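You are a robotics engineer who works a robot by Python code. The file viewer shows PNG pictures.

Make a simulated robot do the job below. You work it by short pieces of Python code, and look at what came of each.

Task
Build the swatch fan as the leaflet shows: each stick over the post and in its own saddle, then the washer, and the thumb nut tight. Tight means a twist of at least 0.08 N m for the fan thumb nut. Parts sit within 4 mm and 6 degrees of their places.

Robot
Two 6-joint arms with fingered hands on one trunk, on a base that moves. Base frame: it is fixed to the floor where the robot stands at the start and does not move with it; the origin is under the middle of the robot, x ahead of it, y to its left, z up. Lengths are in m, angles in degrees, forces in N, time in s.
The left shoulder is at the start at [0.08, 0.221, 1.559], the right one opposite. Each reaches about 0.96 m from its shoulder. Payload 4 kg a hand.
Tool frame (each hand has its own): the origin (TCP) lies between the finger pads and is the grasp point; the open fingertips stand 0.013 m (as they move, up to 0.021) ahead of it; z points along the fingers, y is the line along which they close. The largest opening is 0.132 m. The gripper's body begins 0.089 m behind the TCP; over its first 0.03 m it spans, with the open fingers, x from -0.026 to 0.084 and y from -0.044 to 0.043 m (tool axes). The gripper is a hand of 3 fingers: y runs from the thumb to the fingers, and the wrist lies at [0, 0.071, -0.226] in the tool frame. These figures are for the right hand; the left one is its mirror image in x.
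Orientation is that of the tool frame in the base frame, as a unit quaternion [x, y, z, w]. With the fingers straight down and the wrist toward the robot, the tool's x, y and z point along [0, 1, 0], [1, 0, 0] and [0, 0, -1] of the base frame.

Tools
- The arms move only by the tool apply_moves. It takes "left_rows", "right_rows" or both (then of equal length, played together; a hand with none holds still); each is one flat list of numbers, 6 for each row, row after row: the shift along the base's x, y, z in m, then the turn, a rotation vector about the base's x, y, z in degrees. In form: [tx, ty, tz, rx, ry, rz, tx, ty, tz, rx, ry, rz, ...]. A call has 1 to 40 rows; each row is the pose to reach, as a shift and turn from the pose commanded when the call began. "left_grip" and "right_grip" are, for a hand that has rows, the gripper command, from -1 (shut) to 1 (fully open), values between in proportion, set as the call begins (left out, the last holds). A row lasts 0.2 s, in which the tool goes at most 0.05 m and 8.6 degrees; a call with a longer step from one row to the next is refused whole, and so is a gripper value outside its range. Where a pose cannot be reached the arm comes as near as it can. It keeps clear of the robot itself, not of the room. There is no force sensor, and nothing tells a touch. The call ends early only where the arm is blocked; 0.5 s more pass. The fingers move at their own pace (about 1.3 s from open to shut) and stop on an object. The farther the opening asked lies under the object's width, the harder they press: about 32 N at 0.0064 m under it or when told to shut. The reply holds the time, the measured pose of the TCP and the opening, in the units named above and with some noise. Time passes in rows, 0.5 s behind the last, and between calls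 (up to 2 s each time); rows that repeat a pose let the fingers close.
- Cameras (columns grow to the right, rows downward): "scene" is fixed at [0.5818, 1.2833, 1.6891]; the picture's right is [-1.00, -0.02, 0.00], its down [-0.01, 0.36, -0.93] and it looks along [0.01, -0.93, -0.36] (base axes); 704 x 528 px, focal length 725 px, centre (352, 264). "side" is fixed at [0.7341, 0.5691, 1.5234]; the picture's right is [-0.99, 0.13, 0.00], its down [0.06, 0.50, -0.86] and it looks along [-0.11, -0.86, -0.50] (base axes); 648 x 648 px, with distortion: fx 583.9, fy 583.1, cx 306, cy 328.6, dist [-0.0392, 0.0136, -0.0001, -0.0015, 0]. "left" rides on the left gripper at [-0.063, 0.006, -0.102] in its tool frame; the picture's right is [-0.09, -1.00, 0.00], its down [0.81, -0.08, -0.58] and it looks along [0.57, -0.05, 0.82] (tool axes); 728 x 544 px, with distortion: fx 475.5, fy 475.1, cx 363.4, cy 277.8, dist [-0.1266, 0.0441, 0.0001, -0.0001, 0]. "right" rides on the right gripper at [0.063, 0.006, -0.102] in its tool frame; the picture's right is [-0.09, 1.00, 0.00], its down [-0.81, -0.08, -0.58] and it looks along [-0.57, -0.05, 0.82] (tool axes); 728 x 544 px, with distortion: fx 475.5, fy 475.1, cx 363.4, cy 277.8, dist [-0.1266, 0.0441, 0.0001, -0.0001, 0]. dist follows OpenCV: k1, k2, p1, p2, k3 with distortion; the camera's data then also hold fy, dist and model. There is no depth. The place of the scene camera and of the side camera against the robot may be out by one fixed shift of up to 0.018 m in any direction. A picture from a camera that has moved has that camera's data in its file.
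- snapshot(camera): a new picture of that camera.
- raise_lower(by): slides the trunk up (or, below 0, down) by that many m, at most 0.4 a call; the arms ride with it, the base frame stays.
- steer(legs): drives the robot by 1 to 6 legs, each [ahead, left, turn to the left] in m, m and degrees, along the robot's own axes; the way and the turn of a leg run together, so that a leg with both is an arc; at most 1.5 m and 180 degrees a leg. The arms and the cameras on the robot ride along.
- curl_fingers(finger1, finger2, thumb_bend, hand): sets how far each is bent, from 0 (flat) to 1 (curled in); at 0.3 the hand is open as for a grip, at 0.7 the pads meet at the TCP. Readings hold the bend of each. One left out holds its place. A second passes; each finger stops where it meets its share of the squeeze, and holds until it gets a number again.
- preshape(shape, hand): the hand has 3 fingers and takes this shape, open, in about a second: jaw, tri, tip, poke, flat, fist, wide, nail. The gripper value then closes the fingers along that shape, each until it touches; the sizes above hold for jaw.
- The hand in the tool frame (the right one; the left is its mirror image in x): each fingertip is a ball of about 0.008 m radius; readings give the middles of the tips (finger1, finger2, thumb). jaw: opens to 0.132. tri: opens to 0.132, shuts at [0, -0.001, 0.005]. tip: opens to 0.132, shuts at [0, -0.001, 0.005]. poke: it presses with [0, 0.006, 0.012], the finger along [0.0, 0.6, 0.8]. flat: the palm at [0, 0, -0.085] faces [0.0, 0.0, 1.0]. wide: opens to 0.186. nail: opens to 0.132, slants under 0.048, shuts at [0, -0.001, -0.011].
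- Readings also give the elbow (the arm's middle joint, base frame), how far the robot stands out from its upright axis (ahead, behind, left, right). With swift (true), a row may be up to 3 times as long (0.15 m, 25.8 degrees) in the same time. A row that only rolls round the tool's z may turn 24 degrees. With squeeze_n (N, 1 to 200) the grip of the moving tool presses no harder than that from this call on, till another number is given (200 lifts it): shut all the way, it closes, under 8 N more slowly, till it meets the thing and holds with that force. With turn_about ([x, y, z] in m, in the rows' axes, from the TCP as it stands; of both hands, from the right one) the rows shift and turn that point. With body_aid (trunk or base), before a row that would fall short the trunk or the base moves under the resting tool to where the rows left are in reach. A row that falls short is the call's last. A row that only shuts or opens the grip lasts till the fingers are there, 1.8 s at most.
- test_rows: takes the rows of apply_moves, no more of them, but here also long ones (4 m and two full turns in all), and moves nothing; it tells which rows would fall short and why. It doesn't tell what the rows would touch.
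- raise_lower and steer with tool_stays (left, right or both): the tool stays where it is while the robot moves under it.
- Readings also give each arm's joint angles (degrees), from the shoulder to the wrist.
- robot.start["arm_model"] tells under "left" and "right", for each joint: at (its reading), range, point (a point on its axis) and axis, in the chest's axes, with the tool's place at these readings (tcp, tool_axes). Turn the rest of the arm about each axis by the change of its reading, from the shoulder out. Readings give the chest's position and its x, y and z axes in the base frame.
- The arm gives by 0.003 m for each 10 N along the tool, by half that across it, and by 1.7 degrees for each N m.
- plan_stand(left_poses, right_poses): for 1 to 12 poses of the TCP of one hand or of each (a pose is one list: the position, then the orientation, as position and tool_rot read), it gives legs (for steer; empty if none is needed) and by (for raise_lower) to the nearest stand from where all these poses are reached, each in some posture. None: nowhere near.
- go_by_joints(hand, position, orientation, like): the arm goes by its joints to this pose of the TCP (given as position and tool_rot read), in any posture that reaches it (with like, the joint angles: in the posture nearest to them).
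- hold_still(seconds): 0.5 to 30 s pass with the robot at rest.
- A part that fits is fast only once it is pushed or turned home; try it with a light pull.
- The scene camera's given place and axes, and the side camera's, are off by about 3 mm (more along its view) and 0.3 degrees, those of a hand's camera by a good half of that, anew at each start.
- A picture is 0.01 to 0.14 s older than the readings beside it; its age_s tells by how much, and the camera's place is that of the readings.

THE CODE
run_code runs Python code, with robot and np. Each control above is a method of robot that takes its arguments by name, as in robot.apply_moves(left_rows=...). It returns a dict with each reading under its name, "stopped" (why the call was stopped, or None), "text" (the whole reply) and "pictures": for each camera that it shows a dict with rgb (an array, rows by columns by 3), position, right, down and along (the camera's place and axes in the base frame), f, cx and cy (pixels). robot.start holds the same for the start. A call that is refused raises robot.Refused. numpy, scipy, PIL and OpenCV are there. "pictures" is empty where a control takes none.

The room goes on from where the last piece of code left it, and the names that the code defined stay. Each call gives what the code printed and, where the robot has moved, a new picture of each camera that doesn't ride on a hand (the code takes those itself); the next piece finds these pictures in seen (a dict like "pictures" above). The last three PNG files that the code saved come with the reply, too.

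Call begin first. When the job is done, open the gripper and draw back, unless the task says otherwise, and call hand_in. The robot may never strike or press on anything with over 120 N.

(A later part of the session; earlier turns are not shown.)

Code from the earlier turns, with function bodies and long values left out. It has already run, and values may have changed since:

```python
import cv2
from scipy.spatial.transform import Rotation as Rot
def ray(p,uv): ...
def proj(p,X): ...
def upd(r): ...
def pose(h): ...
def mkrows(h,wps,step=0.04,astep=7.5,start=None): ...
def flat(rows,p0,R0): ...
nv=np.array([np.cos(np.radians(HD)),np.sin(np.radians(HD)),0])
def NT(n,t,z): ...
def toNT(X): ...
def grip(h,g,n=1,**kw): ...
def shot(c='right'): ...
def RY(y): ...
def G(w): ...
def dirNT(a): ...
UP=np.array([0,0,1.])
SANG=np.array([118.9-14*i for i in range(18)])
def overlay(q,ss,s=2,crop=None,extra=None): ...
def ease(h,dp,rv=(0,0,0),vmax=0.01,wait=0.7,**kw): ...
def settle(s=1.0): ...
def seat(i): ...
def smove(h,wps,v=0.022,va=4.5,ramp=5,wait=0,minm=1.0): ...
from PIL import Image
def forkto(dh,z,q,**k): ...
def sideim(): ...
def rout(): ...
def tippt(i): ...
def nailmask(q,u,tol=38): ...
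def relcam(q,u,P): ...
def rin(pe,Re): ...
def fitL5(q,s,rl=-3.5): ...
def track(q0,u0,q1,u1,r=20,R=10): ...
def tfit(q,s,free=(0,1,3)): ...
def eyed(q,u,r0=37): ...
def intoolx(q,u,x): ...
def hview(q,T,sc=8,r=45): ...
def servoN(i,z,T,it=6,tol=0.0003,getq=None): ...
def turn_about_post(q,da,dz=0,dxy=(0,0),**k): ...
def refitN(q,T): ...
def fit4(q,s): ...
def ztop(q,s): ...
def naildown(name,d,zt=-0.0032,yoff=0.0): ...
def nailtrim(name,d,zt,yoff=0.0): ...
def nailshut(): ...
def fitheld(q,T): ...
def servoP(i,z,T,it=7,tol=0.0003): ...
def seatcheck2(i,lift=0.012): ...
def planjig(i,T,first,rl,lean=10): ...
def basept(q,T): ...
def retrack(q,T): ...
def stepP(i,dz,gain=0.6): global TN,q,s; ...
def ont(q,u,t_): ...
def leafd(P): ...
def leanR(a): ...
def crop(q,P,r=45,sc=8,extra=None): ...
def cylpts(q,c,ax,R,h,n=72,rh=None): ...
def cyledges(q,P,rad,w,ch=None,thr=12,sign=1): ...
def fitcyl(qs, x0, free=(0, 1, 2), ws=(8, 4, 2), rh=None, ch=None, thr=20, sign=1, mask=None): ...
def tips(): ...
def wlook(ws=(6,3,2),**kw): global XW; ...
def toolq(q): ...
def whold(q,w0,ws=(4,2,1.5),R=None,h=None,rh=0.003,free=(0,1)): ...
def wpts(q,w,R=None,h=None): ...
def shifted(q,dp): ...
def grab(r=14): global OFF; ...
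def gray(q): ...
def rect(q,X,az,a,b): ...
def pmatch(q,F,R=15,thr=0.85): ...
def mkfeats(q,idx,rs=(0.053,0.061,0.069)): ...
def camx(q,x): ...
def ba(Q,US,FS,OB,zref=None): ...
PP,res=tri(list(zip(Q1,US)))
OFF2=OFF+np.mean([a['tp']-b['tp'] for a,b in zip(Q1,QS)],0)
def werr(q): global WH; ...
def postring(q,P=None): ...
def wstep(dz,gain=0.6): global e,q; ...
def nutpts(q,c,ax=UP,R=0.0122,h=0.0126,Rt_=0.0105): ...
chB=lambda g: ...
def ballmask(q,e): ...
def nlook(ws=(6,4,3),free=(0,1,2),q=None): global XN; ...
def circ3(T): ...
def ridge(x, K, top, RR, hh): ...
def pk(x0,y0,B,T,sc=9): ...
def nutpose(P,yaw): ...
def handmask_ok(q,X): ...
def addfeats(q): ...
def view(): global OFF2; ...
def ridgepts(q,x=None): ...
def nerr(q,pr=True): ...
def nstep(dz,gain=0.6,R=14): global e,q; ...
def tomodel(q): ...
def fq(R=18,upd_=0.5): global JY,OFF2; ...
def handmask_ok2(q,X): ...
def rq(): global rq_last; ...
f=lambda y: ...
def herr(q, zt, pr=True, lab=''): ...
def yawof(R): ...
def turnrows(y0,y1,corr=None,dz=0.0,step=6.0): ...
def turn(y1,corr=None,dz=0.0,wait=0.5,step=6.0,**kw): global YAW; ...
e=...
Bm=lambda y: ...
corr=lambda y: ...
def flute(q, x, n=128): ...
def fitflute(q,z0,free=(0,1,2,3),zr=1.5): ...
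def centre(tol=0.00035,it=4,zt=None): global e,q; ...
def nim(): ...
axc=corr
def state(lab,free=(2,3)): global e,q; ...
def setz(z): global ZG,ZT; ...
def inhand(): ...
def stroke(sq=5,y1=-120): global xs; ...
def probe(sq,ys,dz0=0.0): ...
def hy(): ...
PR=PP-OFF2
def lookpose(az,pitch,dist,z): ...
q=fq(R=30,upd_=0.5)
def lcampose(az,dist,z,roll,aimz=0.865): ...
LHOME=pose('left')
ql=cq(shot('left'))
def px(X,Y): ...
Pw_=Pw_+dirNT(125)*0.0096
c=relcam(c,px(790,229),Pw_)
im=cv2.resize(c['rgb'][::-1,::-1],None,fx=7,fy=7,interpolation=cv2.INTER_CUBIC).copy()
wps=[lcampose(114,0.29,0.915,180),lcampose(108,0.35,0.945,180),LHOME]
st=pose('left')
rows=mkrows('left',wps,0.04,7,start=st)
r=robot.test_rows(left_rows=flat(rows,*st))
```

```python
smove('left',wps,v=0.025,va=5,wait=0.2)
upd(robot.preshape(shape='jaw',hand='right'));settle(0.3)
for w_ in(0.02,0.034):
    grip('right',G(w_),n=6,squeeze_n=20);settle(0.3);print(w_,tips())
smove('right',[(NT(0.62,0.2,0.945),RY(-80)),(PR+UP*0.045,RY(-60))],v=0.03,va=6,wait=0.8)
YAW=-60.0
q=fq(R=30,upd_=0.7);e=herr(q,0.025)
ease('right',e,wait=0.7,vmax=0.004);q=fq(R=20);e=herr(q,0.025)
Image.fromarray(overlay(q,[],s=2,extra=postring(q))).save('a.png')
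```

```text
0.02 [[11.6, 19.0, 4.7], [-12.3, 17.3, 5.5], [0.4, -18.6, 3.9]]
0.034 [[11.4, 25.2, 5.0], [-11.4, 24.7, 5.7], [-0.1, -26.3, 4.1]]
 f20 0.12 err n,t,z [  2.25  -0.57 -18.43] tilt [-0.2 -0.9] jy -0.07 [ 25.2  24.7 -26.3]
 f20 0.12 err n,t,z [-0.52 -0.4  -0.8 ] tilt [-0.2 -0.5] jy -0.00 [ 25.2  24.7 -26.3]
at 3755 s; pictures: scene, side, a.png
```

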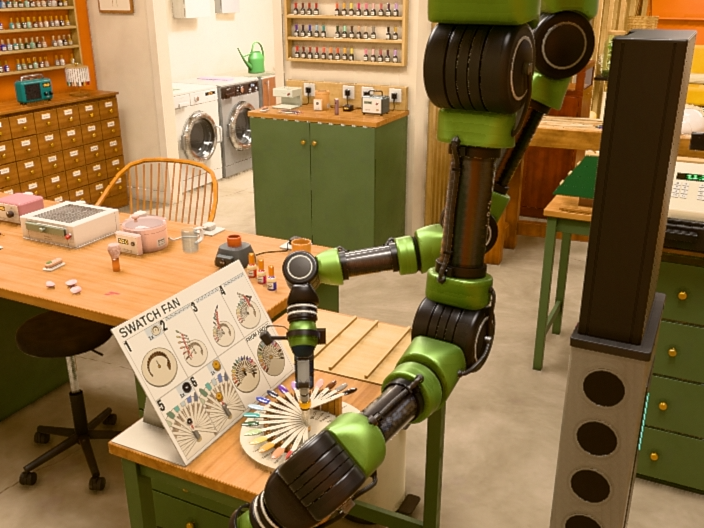

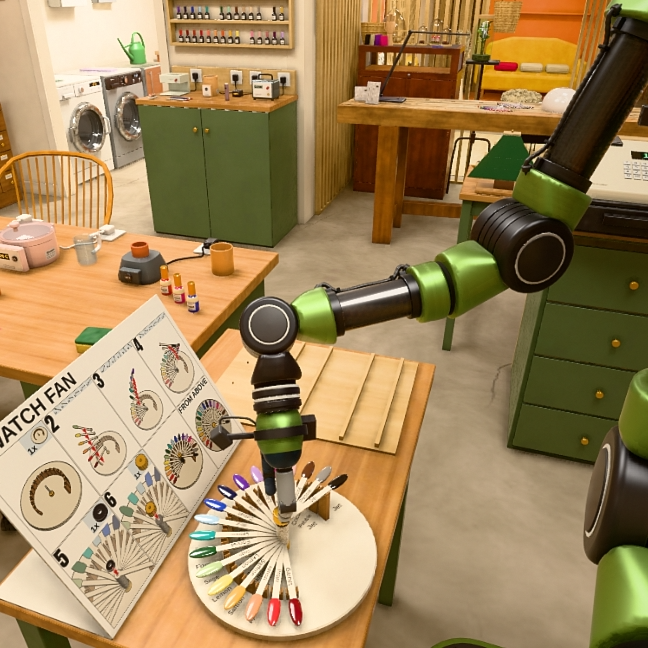

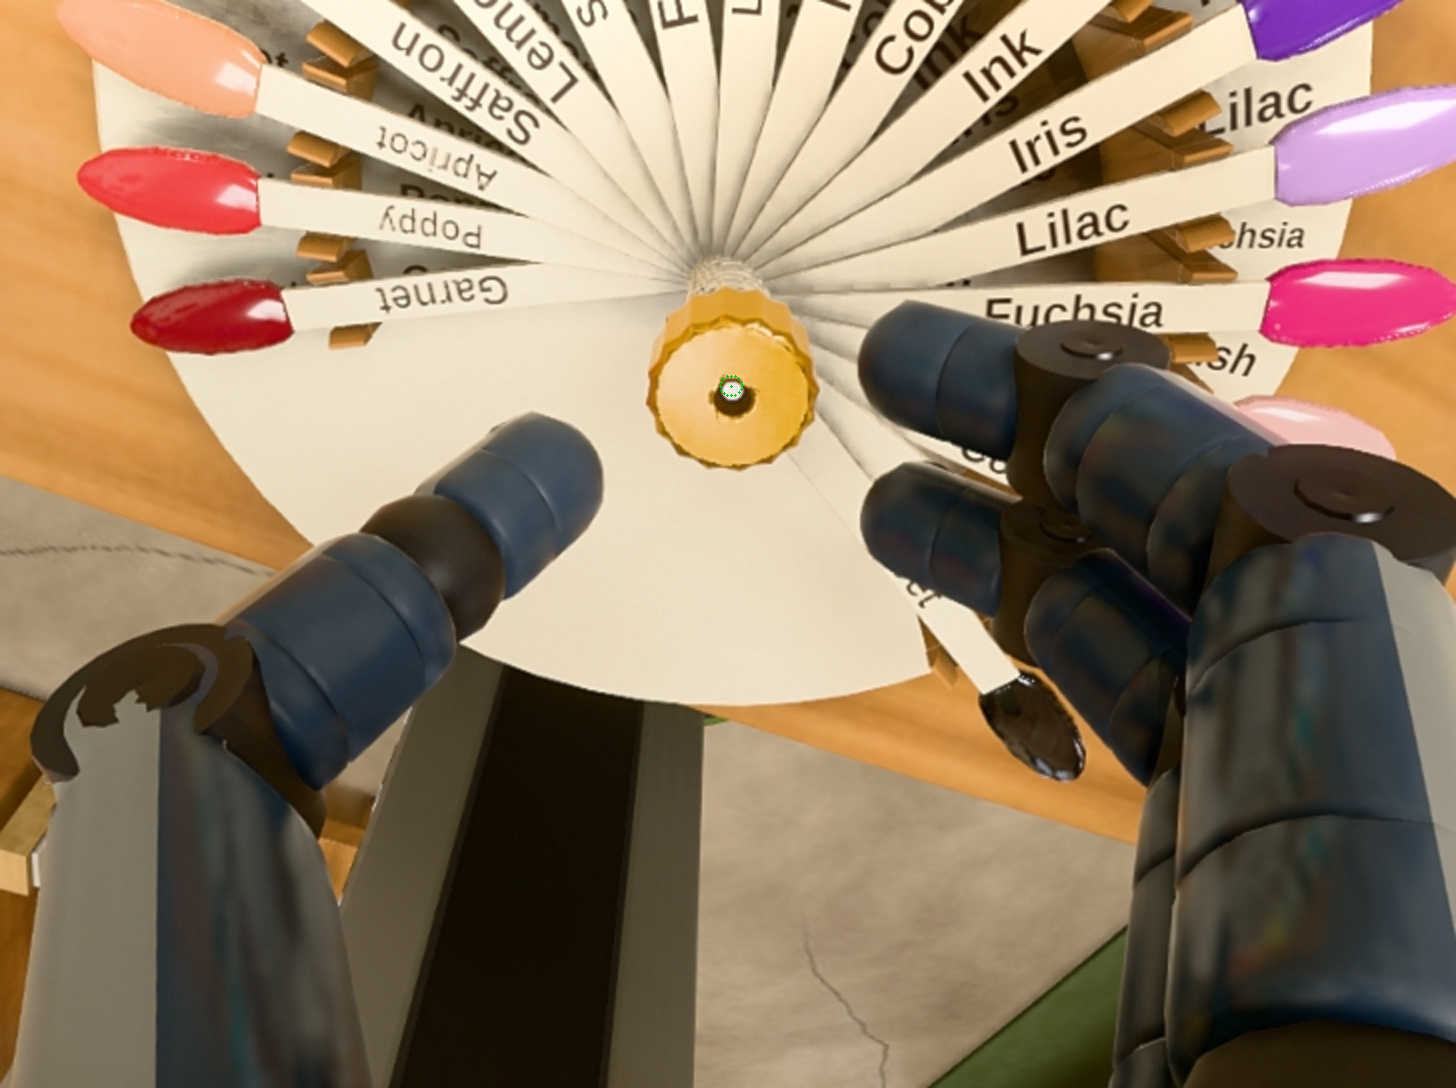

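```python
ZT=0.002;ZG=0.001
e=herr(fq(),0.006,pr=False);ease('right',e,wait=0.6,vmax=0.003)
centre(tol=0.0004,it=4);a=state('open');j0=q['jy'];y_open=yawof(Rot.from_matrix(q['TR']))+q['jy']-YAW
grip('right',-1,n=3,squeeze_n=24);settle(0.6);a=state('shut');prev=a[3];tot=0;ims=[nim()];print(tips())
y00=YAW
for k in range(1,8):
    y=y00-5*k
    turn(y,axc,wait=0.3);b=state(str(y));d=(b[3]-prev+16)%22.5-16;tot+=d;prev=b[3]
    print('      nut turned %.1f (total %.1f), jig+give %.2f, hand yaw in jig frame vs cmd %.2f'%(d,tot,q['jy']-j0,yawof(Rot.from_matrix(q['TR']))+j0-y-y_open))
    if abs(q['jy']-j0)>1.0 or tot<-9 or np.linalg.norm(e[:2])>0.0015: break
y_a=yawof(Rot.from_matrix(q['TR']));ims.append(nim())
grip('right',G(0.032),n=2,squeeze_n=24);settle(0.3);b=state('open');print('spring back',yawof(Rot.from_matrix(q['TR']))-y_a);ims.append(nim())
Image.fromarray(np.hstack(ims)).save('a.png')
```

```text
open   f23 e [-0.29 -0.05 -0.32] jig [-3.5 -2.5] jy -0.09 nut z 2.81 spin 7.1 (hand 22.3) sc 6.8 [ 25.2  24.7 -26.3]
shut   f23 e [0.1  0.14 0.69] jig [-4.1 -1.4] jy -0.05 nut z 2.42 spin 8.5 (hand 1.0) sc 5.8 [ 14.8  13.7 -18.5]
[[12.3, 14.8, 5.2], [-12.1, 13.7, 4.7], [-0.1, -18.5, 2.8]]
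-65.0  f23 e [-0.58  0.18  0.53] jig [-4.1 -1.7] jy -0.06 nut z 2.14 spin 15.6 (hand 13.1) sc 5.1 [ 13.9  13.7 -18.5]
      nut turned -15.3 (total -15.3), jig+give 0.03, hand yaw in jig frame vs cmd 0.28
open   f23 e [-0.39 -0.39 -0.22] jig [-4.  -2.4] jy 0.02 nut z 2.60 spin 7.2 (hand 4.8) sc 6.8 [ 24.1  22.8 -25.5]
spring back -0.18013502274244786
at 3768 s; pictures: scene, side, a.png
```

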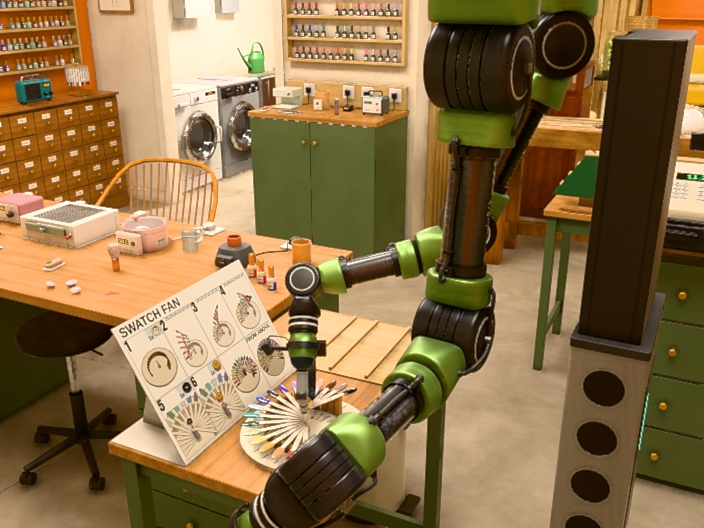

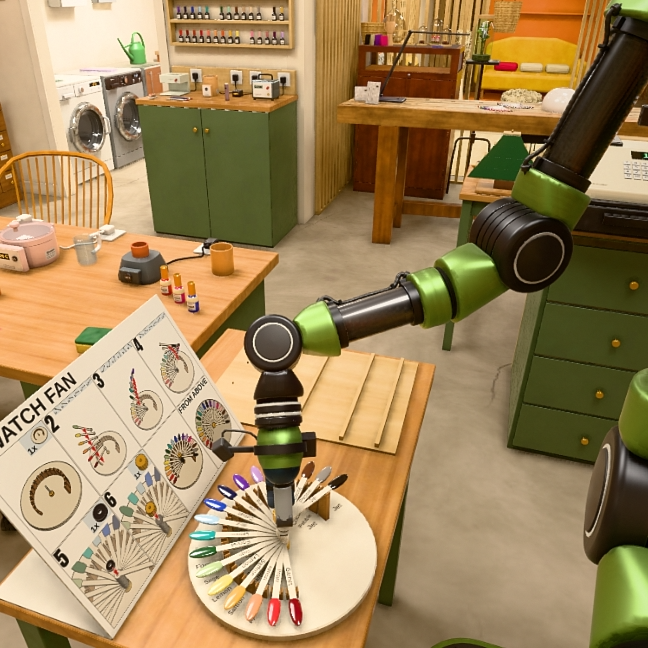

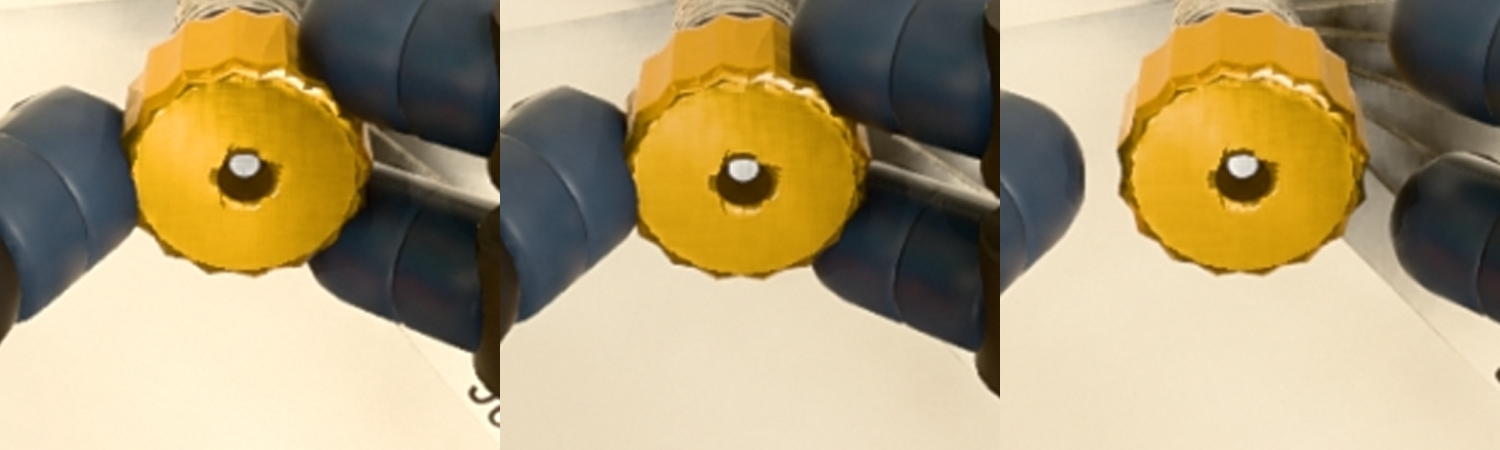

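```python
def twist(sq,n=5,st=5):
    global q,e
    centre(tol=0.0004,it=4);a=state('open');j0=q['jy'];y_open=yawof(Rot.from_matrix(q['TR']))-YAW;qa_=q
    grip('right',-1,n=3,squeeze_n=sq);settle(0.6);y00=YAW;ims=[]
    for k in range(1,n+1):
        y=y00-st*k;turn(y,axc,wait=0.3);q=fq(R=16,upd_=0);e=herr(q,ZG,pr=False);give=yawof(Rot.from_matrix(q['TR']))-y-y_open
        print(y,'give or jig turn %.2f'%give,'e',(toNT(e)*1000).round(2),np.array(tips())[:,:2].tolist());ims.append(nim())
        if abs(give)>1.8 or np.linalg.norm(e[:2])>0.0018: break
    y_a=yawof(Rot.from_matrix(q['TR']))
    grip('right',G(0.032),n=2,squeeze_n=sq);settle(0.3);b=state('open');print('spring back %.2f, nut turned (mod 22.5) %.1f'%(yawof(Rot.from_matrix(q['TR']))-y_a,(b[3]-a[3]+19)%22.5-19))
    Image.fromarray(np.hstack([overlay(qa_,[],s=2.5,crop=(290,150,450,300))]+[i_[:375,50:450] for i_ in ims[-3:]])).save('a.png')
turn(-60,axc,wait=0.4)
twist(24)
```

```text
open   f24 e [ 0.09 -0.05 -0.5 ] jig [-4.5 -1.6] jy -0.03 nut z 2.73 spin 7.5 (hand 0.5) sc 6.4 [ 24.1  22.8 -25.5]
-65 give or jig turn 0.37 e [ 0.17 -0.35  0.49] [[11.6, 15.3], [-11.6, 14.6], [-0.4, -17.4]]
-70 give or jig turn 0.62 e [-0.67 -0.48  0.36] [[11.6, 15.3], [-11.6, 14.6], [-0.4, -17.4]]
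-75 give or jig turn 0.49 e [-0.76 -0.59  0.14] [[11.6, 15.3], [-12.0, 14.4], [-0.4, -17.4]]
-80 give or jig turn 0.68 e [-0.86 -0.49 -0.04] [[11.7, 14.0], [-12.0, 14.4], [-0.4, -17.4]]
-85 give or jig turn 0.51 e [-0.14 -0.41 -0.02] [[11.6, 15.3], [-11.8, 14.1], [-0.4, -17.4]]
open   f27 e [-0.13  0.3  -0.44] jig [-3.6 -2.4] jy -0.17 nut z 1.87 spin 7.5 (hand 2.9) sc 6.8 [ 24.6  24.6 -24.6]
spring back -0.42, nut turned (mod 22.5) 0.1
at 3782 s; pictures: scene, side, a.png
```

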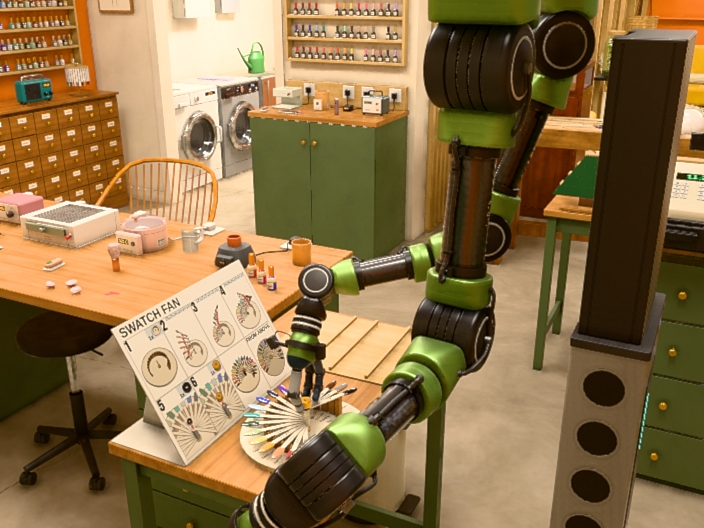

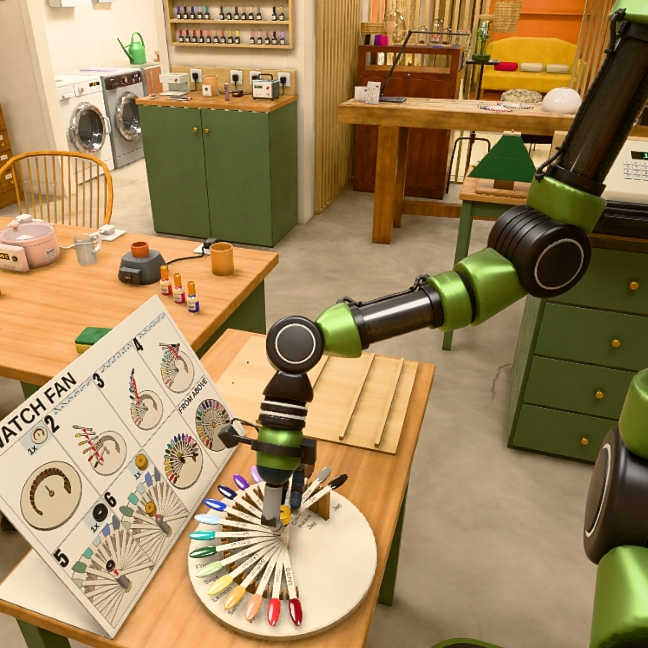

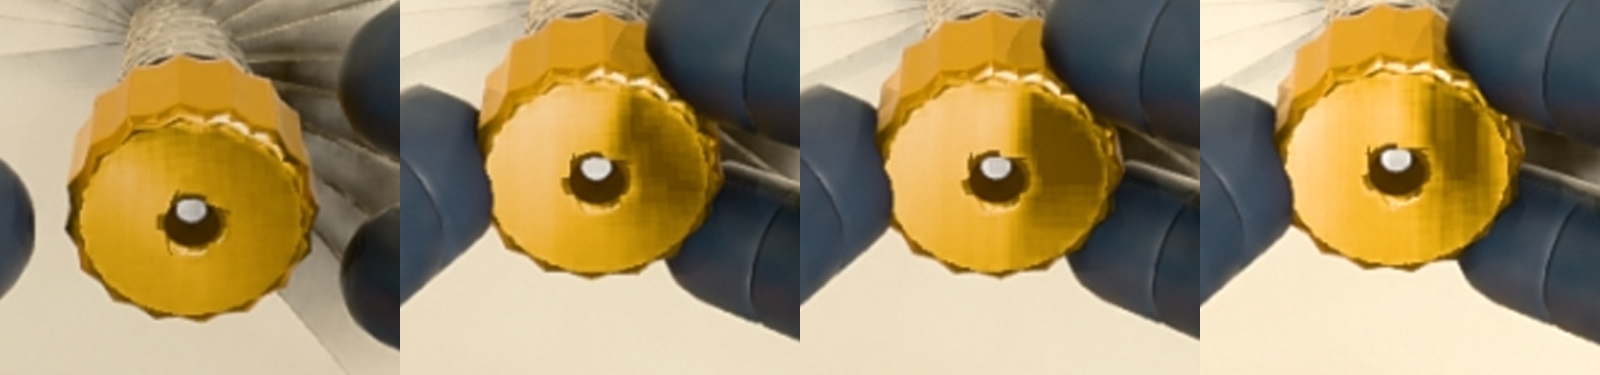

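```python
ease('right',UP*0.03,wait=0.2,vmax=0.005)
smove('right',[(PR+UP*0.085+nv*0.05,RY(-90))],v=0.02,va=5,wait=0.2)
grip('right',1,n=6,squeeze_n=200);settle(0.6)
q=fq(R=30,upd_=0.3);print(q['nf'],q['res'],q['jy'],toNT(q['post_real']-PP)*1000)
Image.fromarray(overlay(q,[],s=2)).save('a.png')
wps=[(NT(0.63,0.2,0.98),RY(-90)),(NT(0.56,0.0,0.97),RY(-110))]
st=pose('right');print(robot.test_rows(right_rows=flat(mkrows('right',wps,0.04,7,start=st),*st))['text'][:200])
smove('right',wps,v=0.03,va=6,wait=0.3)
grip('left',1,n=3,squeeze_n=200);settle(3.0)
Image.fromarray(cv2.resize(shot('side')['rgb'][440:648,170:400],None,fx=5,fy=5,interpolation=cv2.INTER_CUBIC)).save('b.png')
```

```text
51 0.15915790474292635 0.04154490037779744 [-5.3531 -1.1921  1.5625]
every row is in reach
right fingertips at the last pose, as now bent (base frame): [[0.457, -0.305, 0.966], [0.44, -0.288, 0.966], [0.557, -0.193, 0.967]]
at 3799 s; pictures: scene, side, a.png, b.png
```

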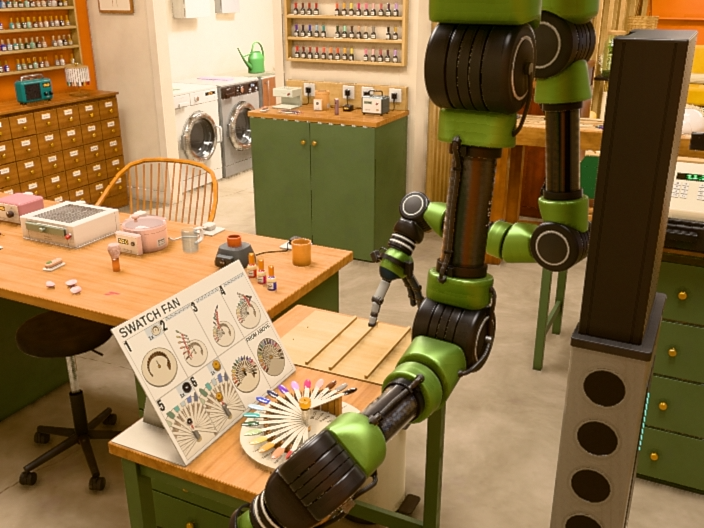

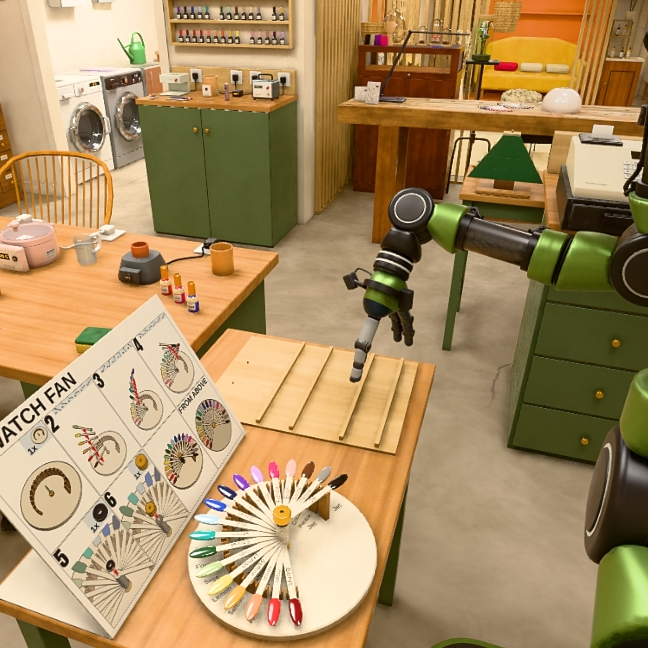

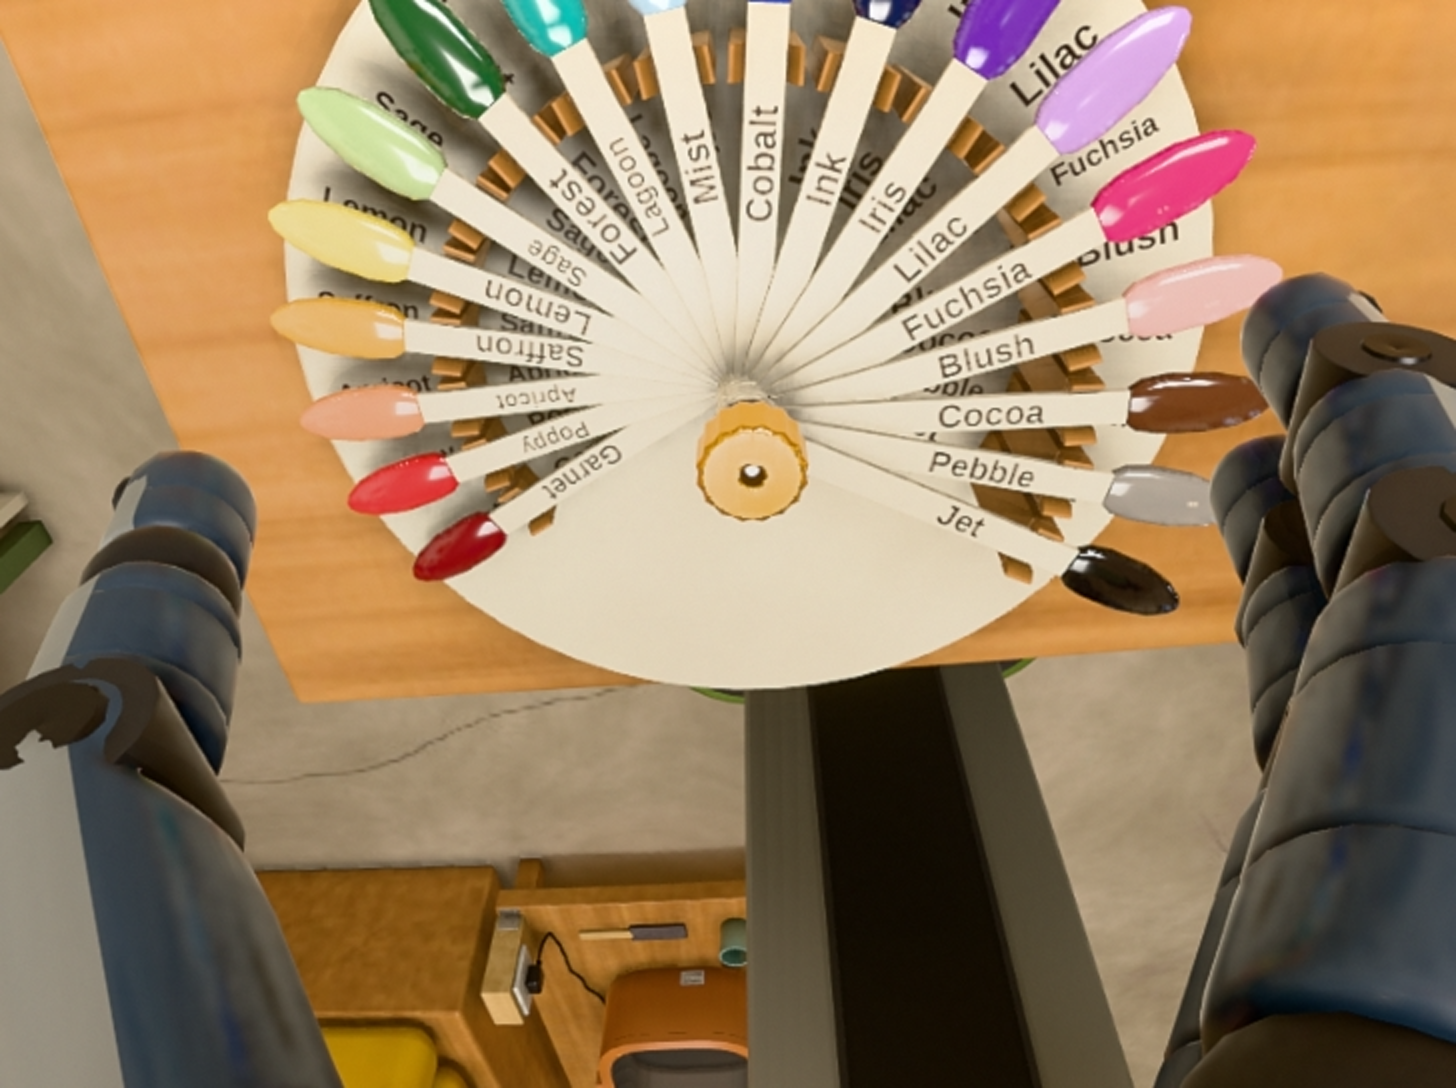

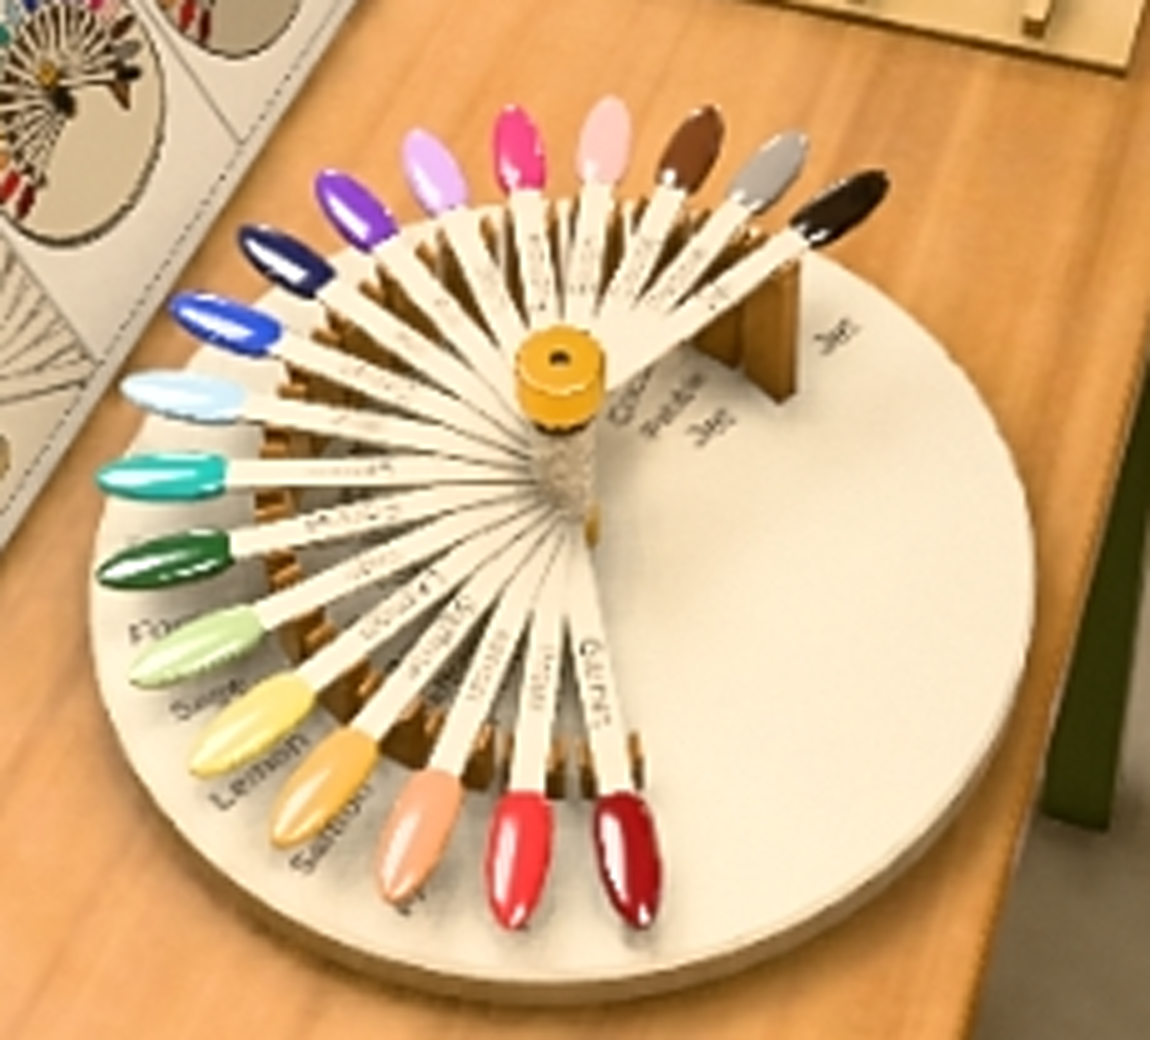

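Request:
hand_in()

```text
Handed in.
```

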